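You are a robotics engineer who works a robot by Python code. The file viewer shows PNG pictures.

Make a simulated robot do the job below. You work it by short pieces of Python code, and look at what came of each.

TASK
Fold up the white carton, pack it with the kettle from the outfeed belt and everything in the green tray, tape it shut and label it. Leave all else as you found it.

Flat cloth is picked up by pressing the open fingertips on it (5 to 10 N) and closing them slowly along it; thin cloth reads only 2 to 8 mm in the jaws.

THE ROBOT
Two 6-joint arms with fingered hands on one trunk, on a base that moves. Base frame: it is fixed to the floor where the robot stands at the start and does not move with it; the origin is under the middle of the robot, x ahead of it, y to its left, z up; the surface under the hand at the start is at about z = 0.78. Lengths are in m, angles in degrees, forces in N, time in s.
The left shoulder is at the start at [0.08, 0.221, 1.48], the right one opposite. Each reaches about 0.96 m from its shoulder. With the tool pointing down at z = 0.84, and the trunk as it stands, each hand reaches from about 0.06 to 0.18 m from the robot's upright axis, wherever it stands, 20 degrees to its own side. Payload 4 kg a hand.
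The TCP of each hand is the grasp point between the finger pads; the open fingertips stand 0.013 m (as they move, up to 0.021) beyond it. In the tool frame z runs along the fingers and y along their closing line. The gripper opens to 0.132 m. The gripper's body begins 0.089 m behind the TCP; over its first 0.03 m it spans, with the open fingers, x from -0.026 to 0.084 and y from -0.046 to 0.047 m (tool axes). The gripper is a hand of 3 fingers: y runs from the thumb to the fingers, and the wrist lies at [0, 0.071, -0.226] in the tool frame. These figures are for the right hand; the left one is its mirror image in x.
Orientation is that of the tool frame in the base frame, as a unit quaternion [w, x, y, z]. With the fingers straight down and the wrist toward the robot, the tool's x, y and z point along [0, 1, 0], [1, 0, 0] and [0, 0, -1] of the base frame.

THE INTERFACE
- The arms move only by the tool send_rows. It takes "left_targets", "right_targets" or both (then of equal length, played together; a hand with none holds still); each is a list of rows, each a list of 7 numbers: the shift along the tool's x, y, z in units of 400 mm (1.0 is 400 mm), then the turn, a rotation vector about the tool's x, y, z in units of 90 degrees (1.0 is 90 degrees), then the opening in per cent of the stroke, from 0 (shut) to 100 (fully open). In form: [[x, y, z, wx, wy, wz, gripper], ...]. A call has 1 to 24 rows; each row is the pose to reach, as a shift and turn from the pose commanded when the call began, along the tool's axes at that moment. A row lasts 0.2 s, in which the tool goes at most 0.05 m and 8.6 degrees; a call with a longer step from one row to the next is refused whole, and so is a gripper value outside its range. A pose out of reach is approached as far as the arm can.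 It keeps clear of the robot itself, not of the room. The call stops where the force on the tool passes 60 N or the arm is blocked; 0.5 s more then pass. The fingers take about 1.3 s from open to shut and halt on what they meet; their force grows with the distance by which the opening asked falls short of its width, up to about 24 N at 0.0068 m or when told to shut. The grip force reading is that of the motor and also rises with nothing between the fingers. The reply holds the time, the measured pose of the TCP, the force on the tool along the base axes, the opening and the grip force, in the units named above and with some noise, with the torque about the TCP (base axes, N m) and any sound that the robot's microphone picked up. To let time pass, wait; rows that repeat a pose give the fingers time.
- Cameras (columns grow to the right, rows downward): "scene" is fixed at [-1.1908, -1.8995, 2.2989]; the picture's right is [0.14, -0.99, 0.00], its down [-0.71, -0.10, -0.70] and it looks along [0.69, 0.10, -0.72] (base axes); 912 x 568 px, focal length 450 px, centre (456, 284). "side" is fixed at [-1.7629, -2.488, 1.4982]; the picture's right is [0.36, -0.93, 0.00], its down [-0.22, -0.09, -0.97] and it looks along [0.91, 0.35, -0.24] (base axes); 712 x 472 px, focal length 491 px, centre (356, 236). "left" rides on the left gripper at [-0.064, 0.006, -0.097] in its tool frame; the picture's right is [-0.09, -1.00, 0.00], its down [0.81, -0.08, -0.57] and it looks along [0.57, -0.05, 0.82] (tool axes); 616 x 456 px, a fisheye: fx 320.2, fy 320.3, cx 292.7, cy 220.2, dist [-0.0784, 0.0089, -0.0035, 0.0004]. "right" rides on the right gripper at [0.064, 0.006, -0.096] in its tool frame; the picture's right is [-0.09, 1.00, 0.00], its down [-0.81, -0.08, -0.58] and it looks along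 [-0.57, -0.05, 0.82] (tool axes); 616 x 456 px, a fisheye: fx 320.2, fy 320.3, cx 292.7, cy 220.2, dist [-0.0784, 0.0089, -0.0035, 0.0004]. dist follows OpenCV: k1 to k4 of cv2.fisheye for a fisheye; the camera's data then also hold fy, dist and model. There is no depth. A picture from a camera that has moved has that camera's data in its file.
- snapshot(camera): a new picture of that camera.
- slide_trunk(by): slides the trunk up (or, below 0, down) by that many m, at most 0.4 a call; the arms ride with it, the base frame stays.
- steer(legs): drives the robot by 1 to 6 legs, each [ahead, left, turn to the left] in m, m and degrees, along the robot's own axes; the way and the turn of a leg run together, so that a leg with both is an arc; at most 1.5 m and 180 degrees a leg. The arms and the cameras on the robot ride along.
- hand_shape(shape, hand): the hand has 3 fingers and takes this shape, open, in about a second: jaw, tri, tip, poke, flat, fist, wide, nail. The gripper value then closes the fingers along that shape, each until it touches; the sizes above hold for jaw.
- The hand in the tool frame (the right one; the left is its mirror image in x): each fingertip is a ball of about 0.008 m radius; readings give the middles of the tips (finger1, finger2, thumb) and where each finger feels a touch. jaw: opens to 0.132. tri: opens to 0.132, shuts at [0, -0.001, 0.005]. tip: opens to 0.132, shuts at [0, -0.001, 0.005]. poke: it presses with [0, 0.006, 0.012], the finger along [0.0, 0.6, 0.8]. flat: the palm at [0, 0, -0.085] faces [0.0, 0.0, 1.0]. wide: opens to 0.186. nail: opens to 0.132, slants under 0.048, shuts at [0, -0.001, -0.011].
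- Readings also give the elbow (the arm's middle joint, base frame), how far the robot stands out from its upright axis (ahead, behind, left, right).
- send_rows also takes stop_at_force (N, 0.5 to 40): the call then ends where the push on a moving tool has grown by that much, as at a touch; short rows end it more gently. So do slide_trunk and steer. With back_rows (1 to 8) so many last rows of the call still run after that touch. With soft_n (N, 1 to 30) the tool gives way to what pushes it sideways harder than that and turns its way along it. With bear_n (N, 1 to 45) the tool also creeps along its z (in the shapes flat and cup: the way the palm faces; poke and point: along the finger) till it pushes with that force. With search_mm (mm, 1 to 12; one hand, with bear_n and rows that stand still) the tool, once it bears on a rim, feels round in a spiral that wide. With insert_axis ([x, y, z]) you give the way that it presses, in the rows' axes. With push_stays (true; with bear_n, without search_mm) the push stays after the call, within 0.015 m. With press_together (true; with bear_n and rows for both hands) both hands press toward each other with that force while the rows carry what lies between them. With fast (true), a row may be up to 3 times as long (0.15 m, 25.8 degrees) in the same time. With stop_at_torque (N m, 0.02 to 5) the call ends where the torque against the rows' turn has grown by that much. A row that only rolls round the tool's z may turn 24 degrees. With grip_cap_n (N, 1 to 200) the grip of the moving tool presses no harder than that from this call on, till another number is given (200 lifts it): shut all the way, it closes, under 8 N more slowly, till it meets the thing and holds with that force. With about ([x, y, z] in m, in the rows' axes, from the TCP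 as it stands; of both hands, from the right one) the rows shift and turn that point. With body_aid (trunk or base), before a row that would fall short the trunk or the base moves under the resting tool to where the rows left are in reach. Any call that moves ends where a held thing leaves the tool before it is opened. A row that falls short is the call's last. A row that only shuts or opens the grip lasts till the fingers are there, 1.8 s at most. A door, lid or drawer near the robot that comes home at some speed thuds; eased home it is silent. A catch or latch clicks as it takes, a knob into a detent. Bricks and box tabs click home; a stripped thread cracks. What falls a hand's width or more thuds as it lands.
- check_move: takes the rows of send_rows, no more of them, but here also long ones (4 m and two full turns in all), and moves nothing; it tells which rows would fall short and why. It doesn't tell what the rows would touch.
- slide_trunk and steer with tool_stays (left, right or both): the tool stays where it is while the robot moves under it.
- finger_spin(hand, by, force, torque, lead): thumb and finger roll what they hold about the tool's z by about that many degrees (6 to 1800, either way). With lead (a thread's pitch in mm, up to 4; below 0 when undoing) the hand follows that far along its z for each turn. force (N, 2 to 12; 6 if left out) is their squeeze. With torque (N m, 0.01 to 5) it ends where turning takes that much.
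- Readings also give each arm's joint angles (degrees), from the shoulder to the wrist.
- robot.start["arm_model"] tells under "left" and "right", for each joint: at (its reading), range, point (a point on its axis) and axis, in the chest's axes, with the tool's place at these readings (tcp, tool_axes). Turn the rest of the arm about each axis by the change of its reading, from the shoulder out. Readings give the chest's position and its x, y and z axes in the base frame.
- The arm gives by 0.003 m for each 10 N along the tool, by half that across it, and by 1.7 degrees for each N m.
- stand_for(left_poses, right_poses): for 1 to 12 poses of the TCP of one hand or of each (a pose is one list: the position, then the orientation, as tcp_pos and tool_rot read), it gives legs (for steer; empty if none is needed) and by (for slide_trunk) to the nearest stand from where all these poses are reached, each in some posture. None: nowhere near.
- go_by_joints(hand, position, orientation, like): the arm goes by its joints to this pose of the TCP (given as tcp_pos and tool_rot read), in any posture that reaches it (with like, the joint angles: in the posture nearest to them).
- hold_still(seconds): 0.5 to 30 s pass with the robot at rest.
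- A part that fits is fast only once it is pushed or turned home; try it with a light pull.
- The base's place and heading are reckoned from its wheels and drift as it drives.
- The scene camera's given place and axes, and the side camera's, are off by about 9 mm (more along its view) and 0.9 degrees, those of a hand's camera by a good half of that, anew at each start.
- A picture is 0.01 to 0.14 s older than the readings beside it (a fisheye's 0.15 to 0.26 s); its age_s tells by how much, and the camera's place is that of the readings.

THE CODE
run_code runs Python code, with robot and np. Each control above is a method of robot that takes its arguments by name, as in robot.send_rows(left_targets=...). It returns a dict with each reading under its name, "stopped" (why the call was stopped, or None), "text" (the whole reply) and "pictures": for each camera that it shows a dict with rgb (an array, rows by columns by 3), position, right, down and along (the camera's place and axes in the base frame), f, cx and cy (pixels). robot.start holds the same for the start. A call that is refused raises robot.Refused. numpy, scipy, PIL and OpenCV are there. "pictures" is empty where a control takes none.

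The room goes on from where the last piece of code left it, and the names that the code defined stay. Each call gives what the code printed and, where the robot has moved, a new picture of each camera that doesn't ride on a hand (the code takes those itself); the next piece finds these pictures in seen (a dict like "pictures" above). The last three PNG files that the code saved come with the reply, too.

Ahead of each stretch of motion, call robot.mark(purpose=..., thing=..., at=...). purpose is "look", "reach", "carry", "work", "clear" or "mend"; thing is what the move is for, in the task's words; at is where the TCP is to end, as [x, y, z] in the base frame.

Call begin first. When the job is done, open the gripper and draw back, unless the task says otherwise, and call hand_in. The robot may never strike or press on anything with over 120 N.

Request:
begin()

```text
The code runs in /workdir/runs/start0.
t: 0.0
left_tcp_pos: [0.6079, 0.3062, 0.8774]
left_tool_rot: [-0.001, 0.707, 0.707, -0.001]
left_force: [-0.8, -0.7, 0.3]
left_torque: [0.03, -0.01, -0.02]
left_grip_width: 0.1319
left_grip_force: 0.0
left_shape: jaw
left_fingertips: [[-0.0125, 0.0742, 0.0052], [0.0112, 0.0736, 0.0047], [-0.0002, -0.0747, 0.0046]]
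left_joint angles: [8.2, 41.8, 0.0, 34.1, -5.8, -115.4, -8.8]
left_elbow: [0.3575, 0.2601, 1.2251]
right_tcp_pos: [0.6126, -0.1916, 0.8776]
right_tool_rot: [-0.001, 0.707, 0.708, -0.001]
right_force: [0.0, 0.0, 0.1]
right_torque: [0.02, -0.01, -0.02]
right_grip_width: 0.1318
right_grip_force: 0.1
right_shape: jaw
right_fingertips: [[0.0117, 0.0752, 0.0057], [-0.0119, 0.074, 0.005], [0.0005, -0.0752, 0.0037]]
right_joint angles: [-2.7, 41.6, 0.0, 34.6, 1.9, -116.0, 2.9]
right_elbow: [0.3574, -0.2088, 1.2237]
trunk travel left (down, up): [-0.732, 0.108]
robot x, y, heading: [0.0024, 0.0001, -0.3]
stands out: [0.74, 0.29, 0.351, 0.295]
chest position: [0.0067, 0.0002, 1.4796]
chest axes: [[1.0, 0.0, -0.0037], [0.0, 1.0, -0.0003], [0.0037, 0.0003, 1.0]]
at 0 s; pictures: scene, side
```

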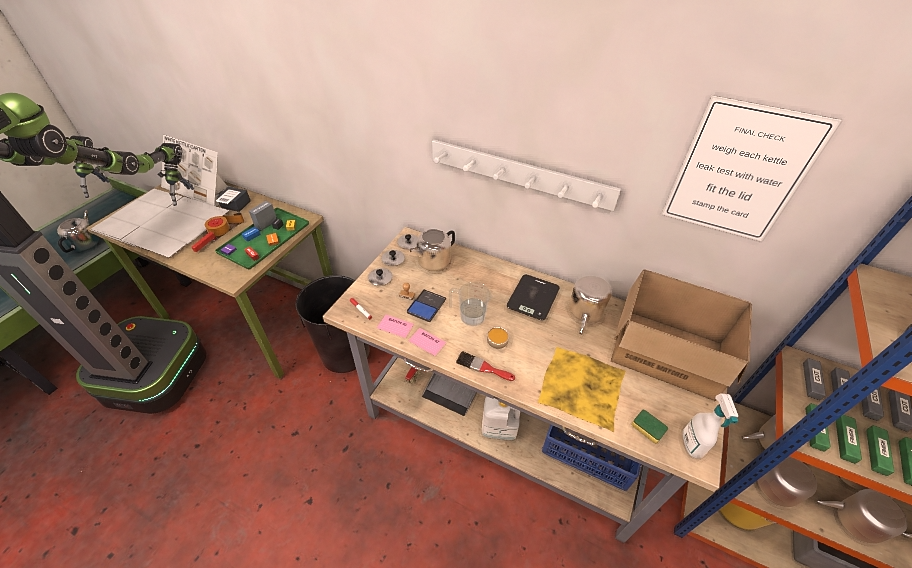

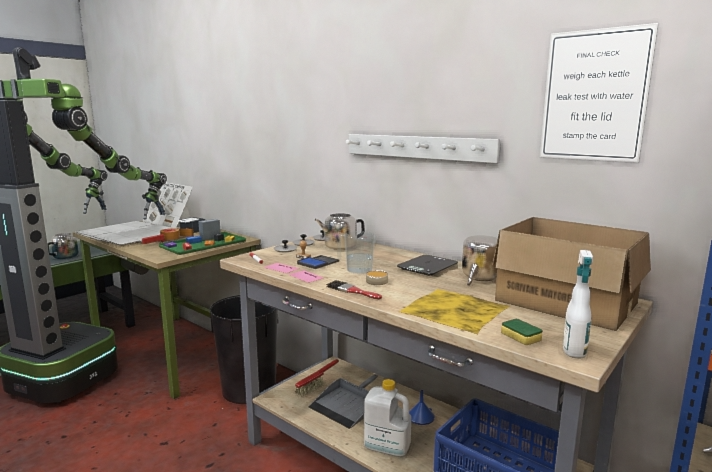

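```python
from PIL import Image
import json
print(robot.start.keys())
print(robot.start['arm_model'])
P={}
for c in ['scene','side','left','right']:
    r=robot.snapshot(camera=c)
    p=r['pictures'][c]; P[c]=p
    print(c,{k:v for k,v in p.items() if k!='rgb'})
im=Image.fromarray(P['scene']['rgb']).crop((20,100,340,320)).resize((1600,1100),Image.LANCZOS); im.save('sc.png')
Image.fromarray(P['left']['rgb']).resize((1232,912),Image.LANCZOS).save('l.png')
Image.fromarray(P['right']['rgb']).resize((1232,912),Image.LANCZOS).save('r.png')
```

```text
dict_keys(['stopped', 'text', 't', 'left_tcp_pos', 'left_tool_rot', 'left_force', 'left_torque', 'left_grip_width', 'left_grip_force', 'left_shape', 'left_fingertips', 'left_joint angles', 'left_elbow', 'right_tcp_pos', 'right_tool_rot', 'right_force', 'right_torque', 'right_grip_width', 'right_grip_force', 'right_shape', 'right_fingertips', 'right_joint angles', 'right_elbow', 'trunk travel left (down, up)', 'robot x, y, heading', 'stands out', 'chest position', 'chest axes', 'pictures', 'arm_model'])
{'left': {'at': [8.19, 41.81, 0.0, 34.13, -5.8, -115.41, -8.79], 'range': [[-107.0, 107.0], [-66.0, 124.0], [0.0, 0.0], [2.0, 147.0], [-164.0, 164.0], [-115.0, 115.0], [-172.0, 172.0]], 'point': [[0.0742, 0.2203, 0.1041], [0.0746, 0.2204, 0.0005], [0.1491, 0.2311, -0.0831], [0.3509, 0.2601, -0.2527], [0.4471, 0.2739, -0.3157], [0.6706, 0.3061, -0.3714], [0.626, 0.3061, -0.4253]], 'axis': [[-0.0037, -0.0003, 1.0], [0.1424, -0.9898, 0.0002], [0.0, 0.0, 0.0], [0.1424, -0.9898, 0.0002], [-0.961, -0.1382, 0.2393], [0.1178, -0.9882, -0.0978], [0.6382, -0.0002, 0.7699]], 'slides': [False, False, False, False, False, False, False], 'tcp': [0.6013, 0.3061, -0.5974], 'tool_axes': [[-0.0001, 1.0, 0.0003], [1.0, 0.0001, 0.006], [0.006, 0.0003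, -1.0]]}, 'right': {'at': [-2.69, 41.57, 0.0, 34.58, 1.92, -115.97, 2.91], 'range': [[-107.0, 107.0], [-66.0, 124.0], [0.0, 0.0], [2.0, 147.0], [-164.0, 164.0], [-115.0, 115.0], [-172.0, 172.0]], 'point': [[0.0742, -0.2213, 0.104], [0.0746, -0.2213, 0.0003], [0.1494, -0.2178, -0.0835], [0.3524, -0.2082, -0.254], [0.4497, -0.2036, -0.3167], [0.6755, -0.193, -0.3715], [0.6308, -0.193, -0.4254]], 'axis': [[0.0037, 0.0003, -1.0], [0.047, -0.9989, -0.0001], [0.0, 0.0, 0.0], [0.047, -0.9989, -0.0001], [0.9707, 0.0457, -0.2358], [0.0391, -0.9987, -0.0326], [-0.6382, 0.0002, -0.7699]], 'slides': [False, False, False, False, False, False, False], 'tcp': [0.6061, -0.1929, -0.5975], 'tool_axes': [[0.0, 1.0, 0.0003], [1.0, 0.0, 0.006], [0.006, 0.0003, -1.0]]}}
scene {'position': array([-1.1908, -1.8995,  2.2989]), 'right': array([ 0.1409, -0.99  ,  0.    ]), 'down': array([-0.7112, -0.1012, -0.6956]), 'along': array([ 0.6887,  0.098 , -0.7184]), 'f': 449.6, 'cx': 456.0, 'cy': 284.0, 'age_s': 0.118}
side {'position': array([-1.7629, -2.488 ,  1.4982]), 'right': array([ 0.3573, -0.934 ,  0.    ]), 'down': array([-0.2227, -0.0852, -0.9711]), 'along': array([ 0.907 ,  0.347 , -0.2385]), 'f': 491.2, 'cx': 356.0, 'cy': 236.0, 'age_s': 0.1}
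left {'position': array([0.6134, 0.2418, 0.974 ]), 'right': array([-0.9956, -0.0943,  0.0022]), 'down': array([-0.076 ,  0.815 ,  0.5744]), 'along': array([-0.056 ,  0.5718, -0.8185]), 'f': 320.2, 'cx': 292.7, 'cy': 220.2, 'fy': 320.3, 'dist': array([-0.0784,  0.0089, -0.0035,  0.0004]), 'model': 'fisheye', 'age_s': 0.175}
right {'position': array([ 0.6204, -0.128 ,  0.9733]), 'right': array([ 0.9958, -0.0915, -0.0021]), 'down': array([-0.0735, -0.8134,  0.577 ]), 'along': array([-0.0545, -0.5744, -0.8167]), 'f': 320.2, 'cx': 292.7, 'cy': 220.2, 'fy': 320.3, 'dist': array([-0.0784,  0.0089, -0.0035,  0.0004]), 'model': 'fisheye', 'age_s': 0.214}
at 0 s; pictures: sc.png, l.png, r.png
```

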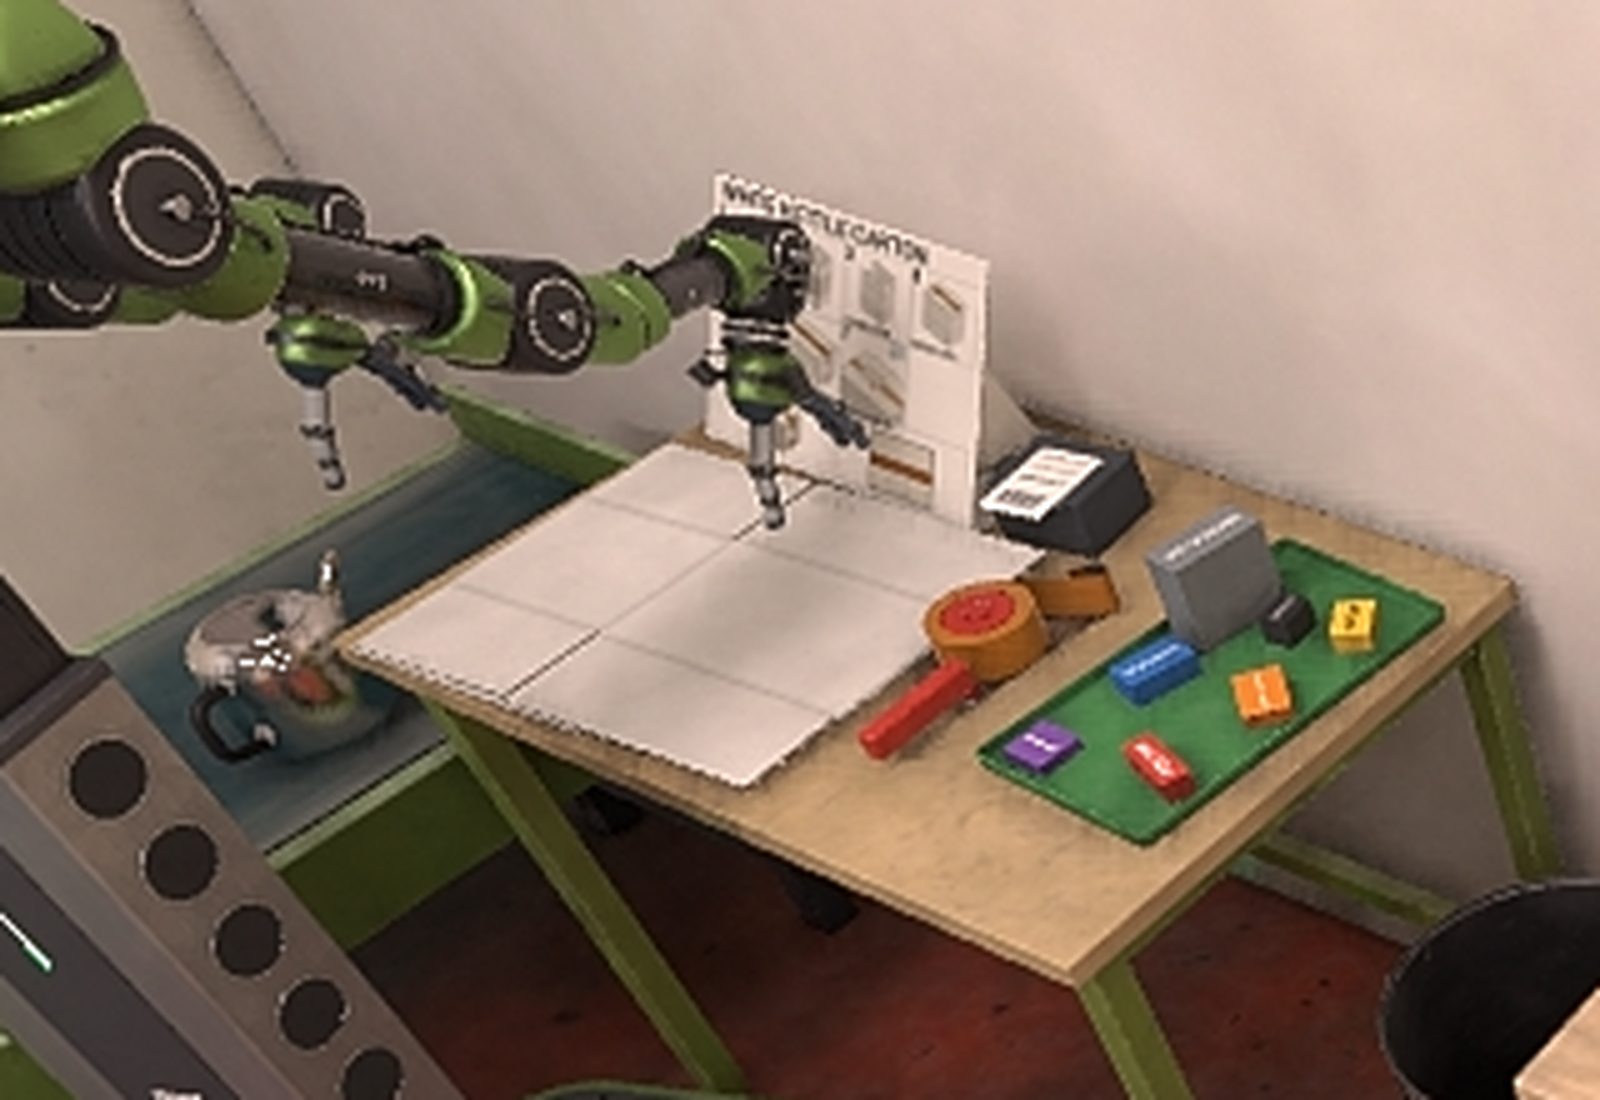

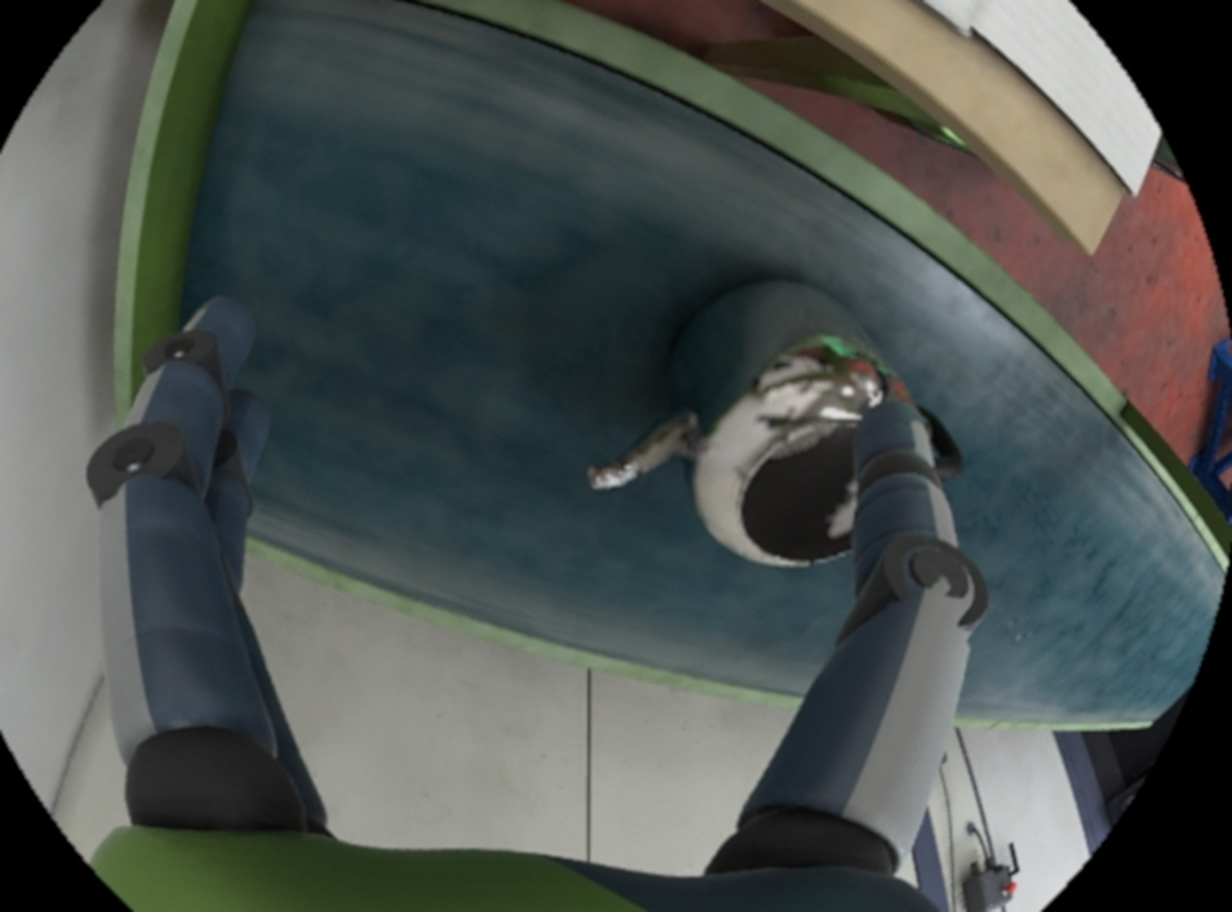

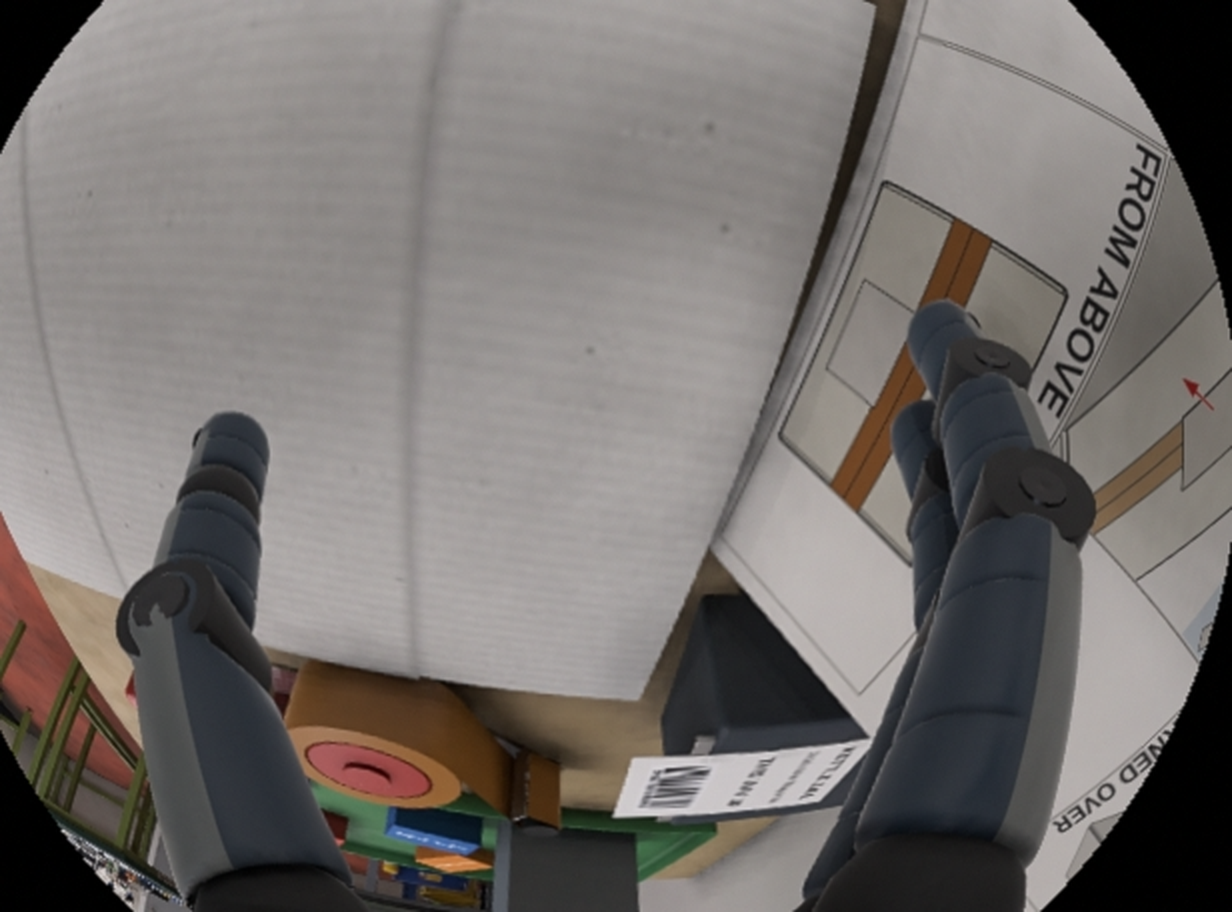

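```python
import cv2
from scipy.spatial.transform import Rotation as Rot
def snap(c,n=1):
    acc=None
    for i in range(n):
        p=robot.snapshot(camera=c)['pictures'][c]
        a=p['rgb'].astype(np.float32)
        acc=a if acc is None else acc+a
    p=dict(p); p['rgb']=(acc/n).round().astype(np.uint8); return p
def crop(p,box,s,name):
    im=Image.fromarray(p['rgb']).crop(box); im=im.resize((int(im.width*s),int(im.height*s)),Image.BICUBIC); im.save(name); return im
def ray(p,u,v):
    x=(u-p['cx'])/p['f']; y=(v-p['cy'])/p.get('fy',p['f'])
    if p.get('model')=='fisheye':
        k=p['dist']; td=np.hypot(x,y); th=td
        for _ in range(30):
            f=th*(1+k[0]*th**2+k[1]*th**4+k[2]*th**6+k[3]*th**8)-td
            df=1+3*k[0]*th**2+5*k[1]*th**4+7*k[2]*th**6+9*k[3]*th**8
            th-=f/df
        s=np.sin(th)/max(td,1e-9); d=np.array([x*s,y*s,np.cos(th)])
    else:
        d=np.array([x,y,1.]); d/=np.linalg.norm(d)
    return d[0]*np.array(p['right'])+d[1]*np.array(p['down'])+d[2]*np.array(p['along'])
def onz(p,u,v,z):
    d=ray(p,u,v); o=np.array(p['position']); return o+d*(z-o[2])/d[2]
def proj(p,X):
    X=np.asarray(X,float)-np.array(p['position'])
    x=X@np.array(p['right']); y=X@np.array(p['down']); z=X@np.array(p['along'])
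    if p.get('model')=='fisheye':
        k=p['dist']; r=np.hypot(x,y); th=np.arctan2(r,z)
        td=th*(1+k[0]*th**2+k[1]*th**4+k[2]*th**6+k[3]*th**8); s=td/np.maximum(r,1e-9)
        return np.stack([p['cx']+p['f']*x*s,p['cy']+p['fy']*y*s],-1)
    return np.stack([p['cx']+p['f']*x/z,p['cy']+p['f']*y/z],-1)
def tri(obs):
    A=np.zeros((3,3));b=np.zeros(3)
    for p,u,v in obs:
        d=ray(p,u,v);M=np.eye(3)-np.outer(d,d);A+=M;b+=M@np.array(p['position'])
    X=np.linalg.solve(A,b)
    return X,[float(np.linalg.norm(np.cross(X-np.array(p['position']),ray(p,u,v)))) for p,u,v in obs]
def rect(p,o,ex,ey,w,h,res,name=None):
    # plane image: o top-left, ex right, ey down
    W=int(w/res);H=int(h/res)
    uu,vv=np.meshgrid(np.arange(W)*res,np.arange(H)*res)
    X=np.array(o)+uu[...,None]*np.array(ex)+vv[...,None]*np.array(ey)
    q=proj(p,X).astype(np.float32)
    im=cv2.remap(p['rgb'],q[...,0],q[...,1],cv2.INTER_CUBIC)
    if name: Image.fromarray(im).save(name)
    return im
def top(p,z,x0,x1,y0,y1,res,name,grid=0.05):
    im=rect(p,[x1,y1,z],[0,-1,0],[-1,0,0],y1-y0,x1-x0,res).copy()
    for x in np.arange(np.ceil(x0/grid)*grid,x1,grid):
        r=int(round((x1-x)/res)); cv2.line(im,(0,r),(12,r),(255,0,0),1); cv2.putText(im,'%.2f'%x,(14,r+4),0,0.4,(255,0,0),1)
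        for y in np.arange(np.ceil(y0/grid)*grid,y1,grid):
            c=int(round((y1-y)/res)); cv2.drawMarker(im,(c,r),(0,120,255),cv2.MARKER_CROSS,5,1)
    for y in np.arange(np.ceil(y0/grid)*grid,y1,grid):
        c=int(round((y1-y)/res)); cv2.putText(im,'%.2f'%y,(c-18,12),0,0.4,(255,0,0),1)
    Image.fromarray(im).save(name); return im
S0=snap('scene',8); D0=snap('side',8); L0=snap('left',4); R0=snap('right',4)
crop(D0,(40,160,270,290),7,'a.png')
crop(S0,(140,120,260,230),11,'b.png')
top(S0,0.78,0.2,1.05,-0.9,0.35,0.001,'c.png')
```

```text
at 0 s; pictures: a.png, b.png, c.png
```

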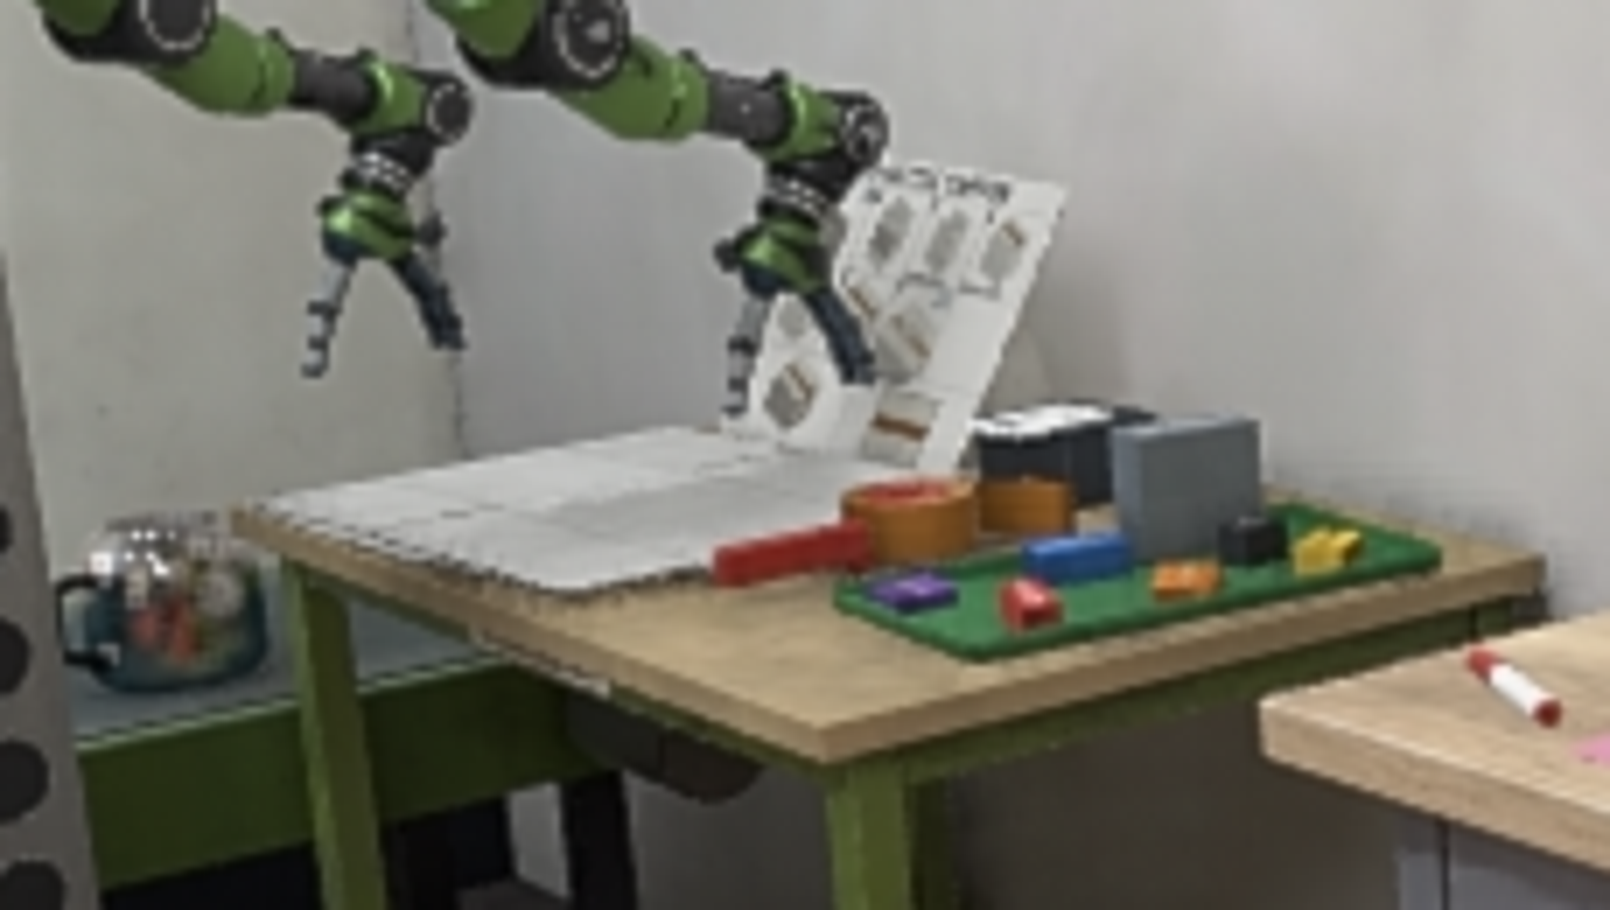

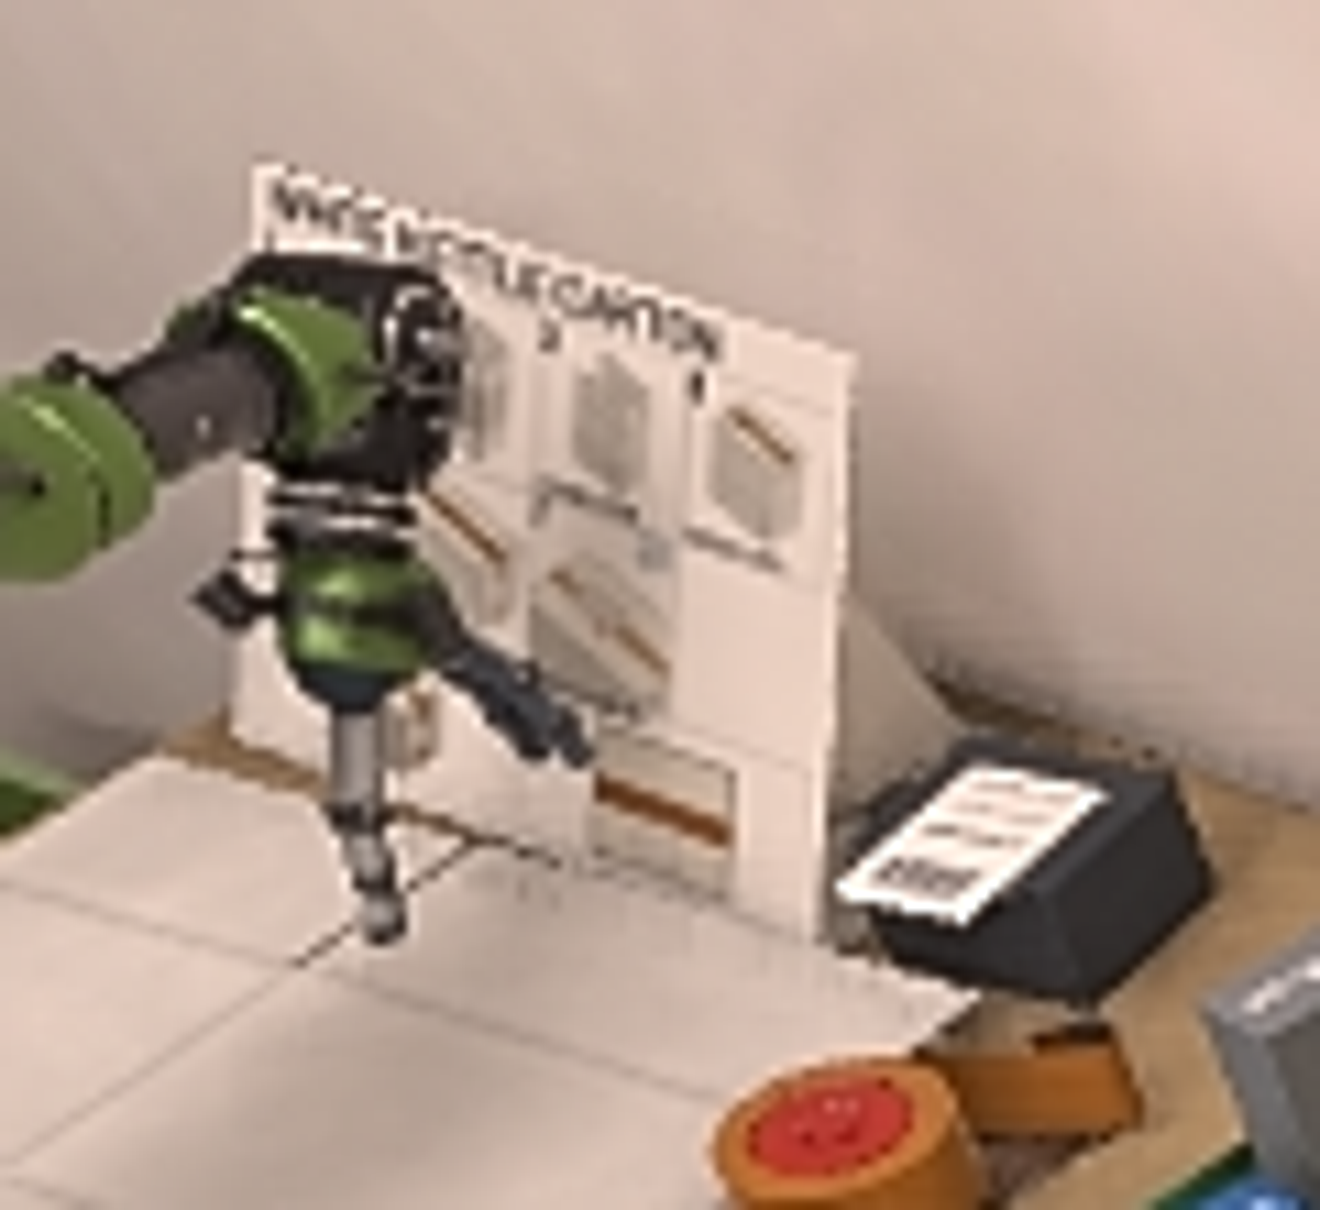

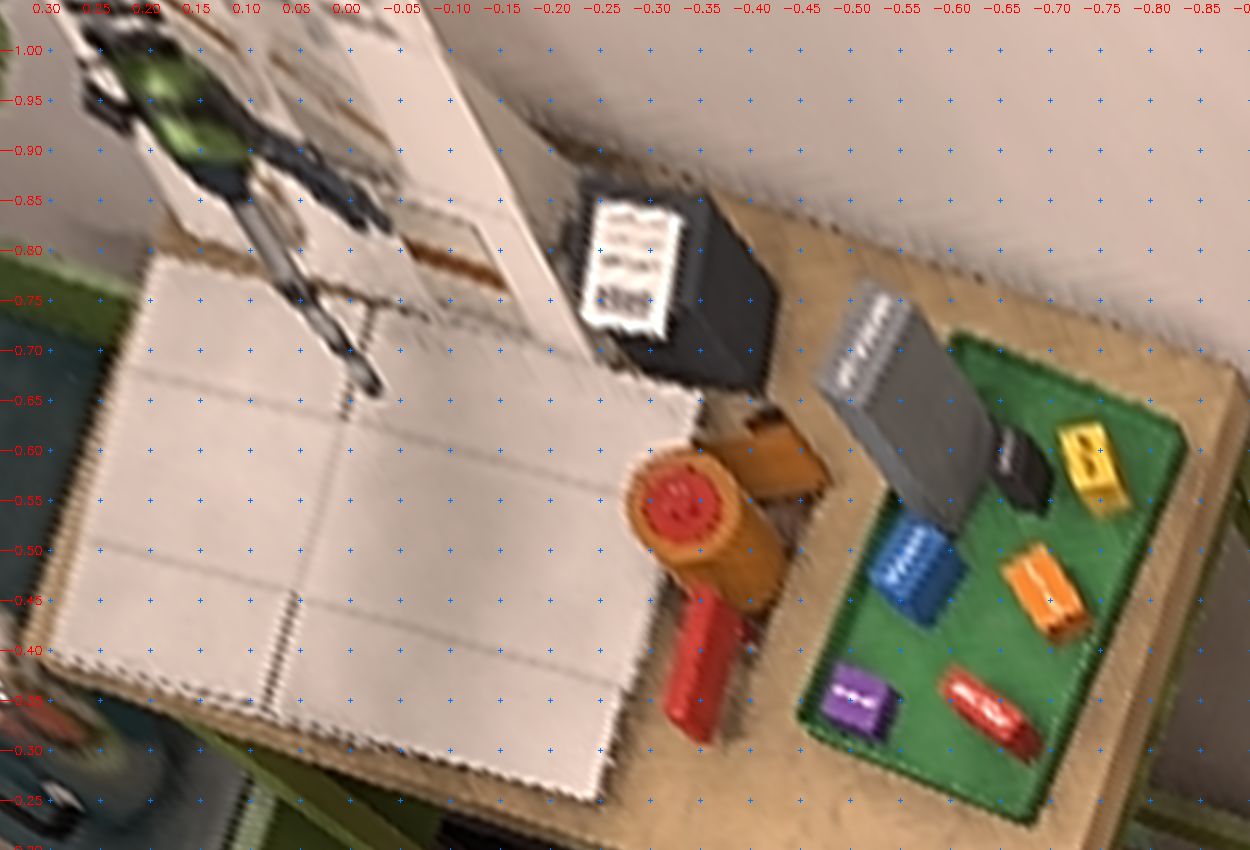

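```python
top(R0,0.785,0.2,0.95,-0.6,0.2,0.0008,'a.png')
top(L0,0.785,0.2,1.0,-0.1,0.7,0.0008,'b.png')
for nm,X in [('rthumb',[0.6126-0.075,-0.1916,0.8776-0.004]),('lthumb',[0.6079-0.075,0.3062,0.8774-0.004]),('rf',[0.6126+0.074,-0.1916,0.872]),('lf',[0.6079+0.074,0.3062,0.872])]:
    print(nm,proj(S0,X),proj(D0,X))
crop(S0,(60,150,220,260),10,'c.png')
```

```text
rthumb [182.78650182 206.48123852] [141.71449782 219.57053493]
lthumb [ 96.5249158 199.2542884] [ 81.38937026 214.11743197]
rf [197.99080497 190.74976352] [159.13657077 215.36921577]
lf [114.97177937 184.072687  ] [100.37819966 210.32086313]
at 0 s; pictures: a.png, b.png, c.png
```

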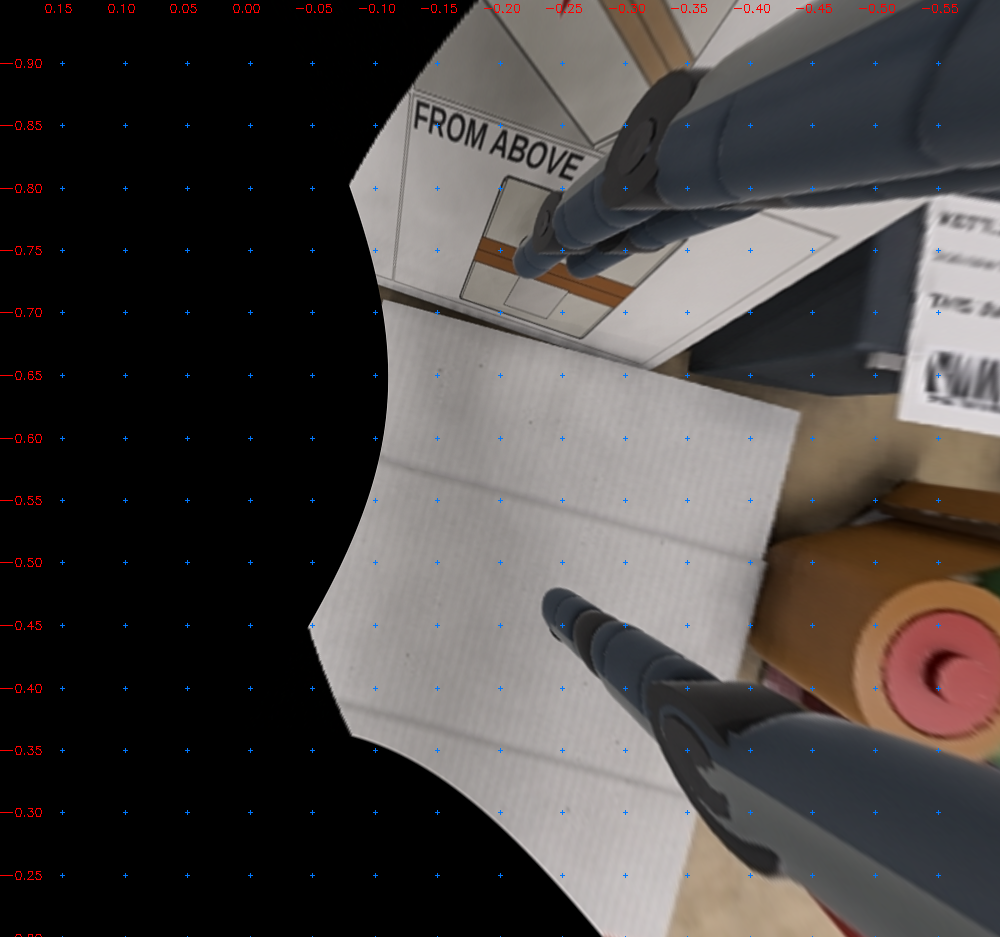

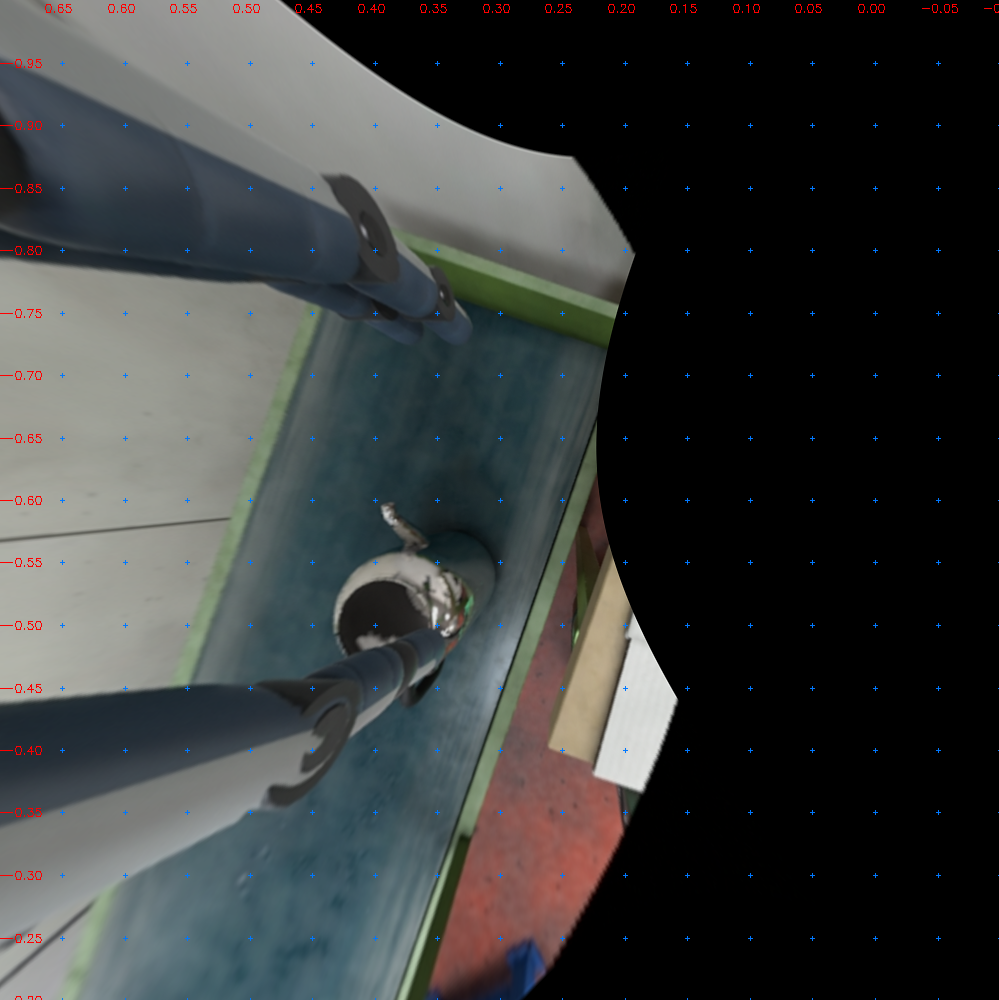

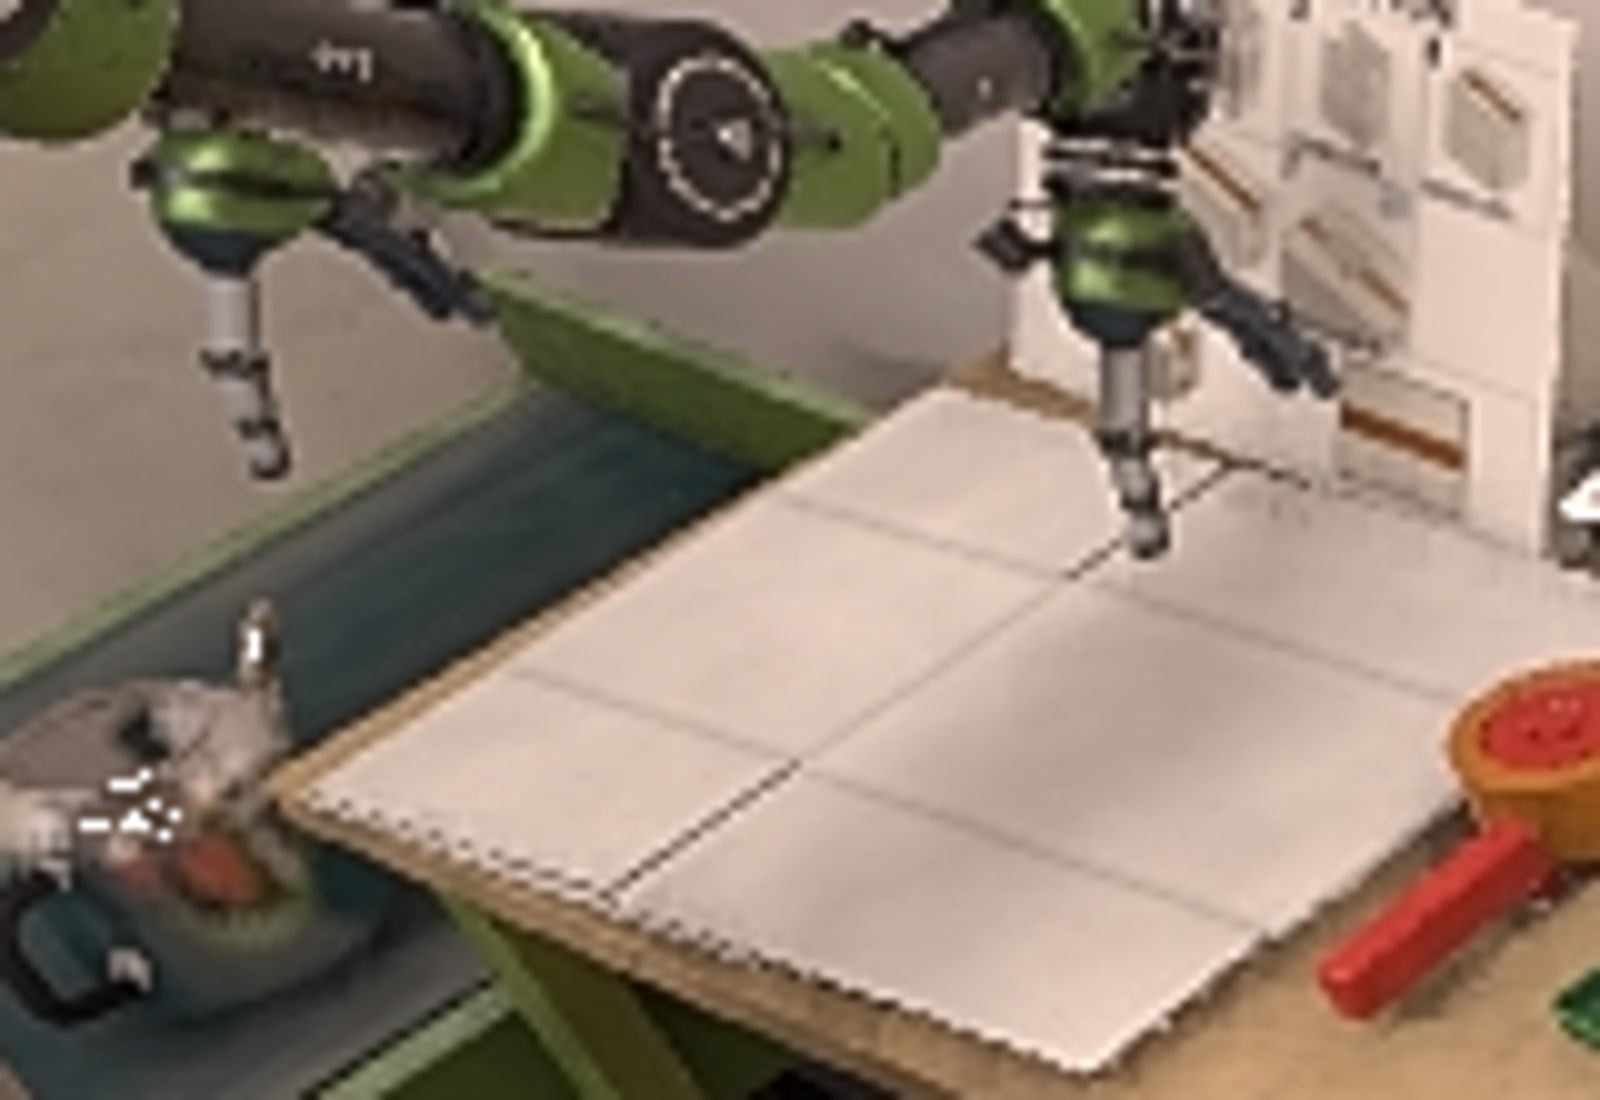

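```python
lib = r'''
import numpy as np
from scipy.spatial.transform import Rotation as Rot, Slerp
from scipy.optimize import least_squares
AM=robot.start['arm_model']
IDX=[0,1,3,4,5,6]
def q2R(q): return Rot.from_quat([q[1],q[2],q[3],q[0]]).as_matrix()
def R2q(R):
    q=Rot.from_matrix(R).as_quat(); return [q[3],q[0],q[1],q[2]]
def rv(a,deg):
    a=np.array(a,float); return Rot.from_rotvec(a/np.linalg.norm(a)*np.radians(deg)).as_matrix()
def unit(a):
    a=np.array(a,float); return a/np.linalg.norm(a)
def _rod(a,t):
    K=np.array([[0,-a[2],a[1]],[a[2],0,-a[0]],[-a[1],a[0],0]]); return np.eye(3)+np.sin(t)*K+(1-np.cos(t))*K@K
_M={}
for h in ('left','right'):
    m=AM[h]; U,_,Vt=np.linalg.svd(np.array(m['tool_axes']).T)
    _M[h]=dict(at=np.array(m['at'])[IDX],lo=np.array(m['range'])[IDX,0],hi=np.array(m['range'])[IDX,1],pt=np.array(m['point'])[IDX],ax=np.array([unit(m['axis'][i]) for i in IDX]),tcp=np.array(m['tcp']),R=U@Vt)
def fkc(h,q):
    m=_M[h]; R=np.eye(3); t=np.zeros(3); pts=[]; axs=[]
    for i in range(6):
        pts.append(R@m['pt'][i]+t); axs.append(R@m['ax'][i])
        Ri=_rod(m['ax'][i],np.radians(q[i]-m['at'][i])); ti=m['pt'][i]-Ri@m['pt'][i]
        t=R@ti+t; R=R@Ri
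    return R@m['tcp']+t,R@m['R'],np.array(pts),np.array(axs)
def chest():
    return np.array(ST['chest position']),np.array(ST['chest axes']).T
def fk(h,q,ch=None):
    c,C=ch or chest(); p,R,pts,ax=fkc(h,q); return c+C@p,C@R,c+pts@C.T
def ik(h,p,R,q0,ch=None,it=60):
    c,C=ch or chest(); pc=C.T@(np.array(p)-c); Rc=C.T@R; m=_M[h]; q=np.array(q0,float)
    for k in range(it):
        pp,RR,pts,ax=fkc(h,q)
        e=np.r_[pc-pp,0.3*Rot.from_matrix(Rc@RR.T).as_rotvec()]
        if np.linalg.norm(e)<2e-4: break
        J=np.vstack([np.cross(ax,pp-pts).T,0.3*ax.T])
        dq=J.T@np.linalg.solve(J@J.T+2e-4*np.eye(6),e); n=np.abs(dq).max()
        if n>0.4: dq*=0.4/n
        q=np.clip(q+np.degrees(dq),m['lo']-1,m['hi']+1)
    return q,float(np.linalg.norm(e))
def iks(h,p,R,ch=None):
    out=[]
    for j5 in (-120,-60,0,60,120):
        for j6 in (-70,70):
            for j7 in (-120,0,120):
                q,e=ik(h,p,R,[0,30,60,j5,j6,j7],ch,40)
                if e<1e-3 and not any(np.abs(q-o).max()<4 for o in out): out.append(q)
    return out
def margin(h,q): return float(np.minimum(q-_M[h]['lo'],_M[h]['hi']-q).min())
def jq(h): return np.array(ST[h+'_joint angles'])[IDX]
def meas(h): return np.array(ST[h+'_tcp_pos']),q2R(ST[h+'_tool_rot'])
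def Rzy(z,y):
    z=unit(z); y=np.array(y,float); y=unit(y-z*(y@z)); return np.stack([np.cross(y,z),y,z],1)
def Rzx(z,x):
    z=unit(z); x=np.array(x,float); x=unit(x-z*(x@z)); return np.stack([x,np.cross(z,x),z],1)
def ang(Ra,Rb): return np.degrees(np.linalg.norm(Rot.from_matrix(Ra.T@Rb).as_rotvec()))
'''
open('lib1.py','w').write(lib); exec(lib)
ST=dict(robot.start)
np.set_printoptions(precision=3,suppress=True,linewidth=160)
for h in ('left','right'):
    print(fk(h,jq(h))[0],meas(h)[0], iks(h,*meas(h)))
# table frame
TH=np.radians(-15); U=np.array([np.cos(TH),np.sin(TH),0]); V=np.array([-np.sin(TH),np.cos(TH),0]); Z=np.array([0,0,1.])
def T(u,v,z): return u*U+v*V+z*Z
def toT(p): p=np.asarray(p); return np.stack([p@U,p@V,p[...,2]],-1)
for h,v in (('left',0.2),('right',-0.1)):
  for yaw in range(0,360,45):
    R=Rzy(-Z,rv(Z,yaw)@U)
    print(h,yaw,[q.round(0) for q in iks(h,T(0.5,v,0.9),R)])
```

```text
[0.606 0.306 0.88 ] [0.608 0.306 0.877] [array([   8.153,   43.595,   30.267,   -5.731, -113.633,   -8.547])]
[ 0.611 -0.193  0.88 ] [ 0.613 -0.192  0.878] [array([  -2.807,   43.273,   30.911,    1.931, -114.294,    2.882])]
left 0 []
left 45 []
left 90 [array([-11.,  15.,  81.,  40., -97.,  90.]), array([ -11.,   15.,   81., -140.,   97.,  -90.])]
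left 135 [array([ -13.,    7.,   91., -150.,   71.,  -50.]), array([-13.,   7.,  91.,  30., -71., 130.])]
left 180 []
left 225 [array([ -26.,    8.,   90.,  -33.,  -76., -122.]), array([-26.,   8.,  90., 147.,  76.,  58.])]
left 270 [array([ -27.,   17.,   78.,  -40., -102.,  -84.]), array([-27.,  17.,  78., 140., 102.,  96.])]
left 315 []
right 0 []
right 45 []
right 90 [array([  -9.,    3.,   97.,  -39., -113.,  -77.]), array([ -9.,   3.,  97., 141., 113., 103.])]
right 135 [array([  -9.,   -6.,  106.,  -37.,  -85., -112.]), array([ -9.,  -6., 106., 143.,  85.,  68.])]
right 180 [array([  -3.,  -11.,  111.,  -13.,  -62., -160.])]
right 225 [array([   7.,  -10.,  110., -155.,   68.,  -40.]), array([  7., -10., 110.,  25., -68., 140.])]
right 270 [array([ 12.,  -3., 103.,  40., -95.,  99.]), array([  12.,   -3.,  103., -140.,   96.,  -81.])]
right 315 []
at 0 s; pictures: none, as the robot has not moved
```

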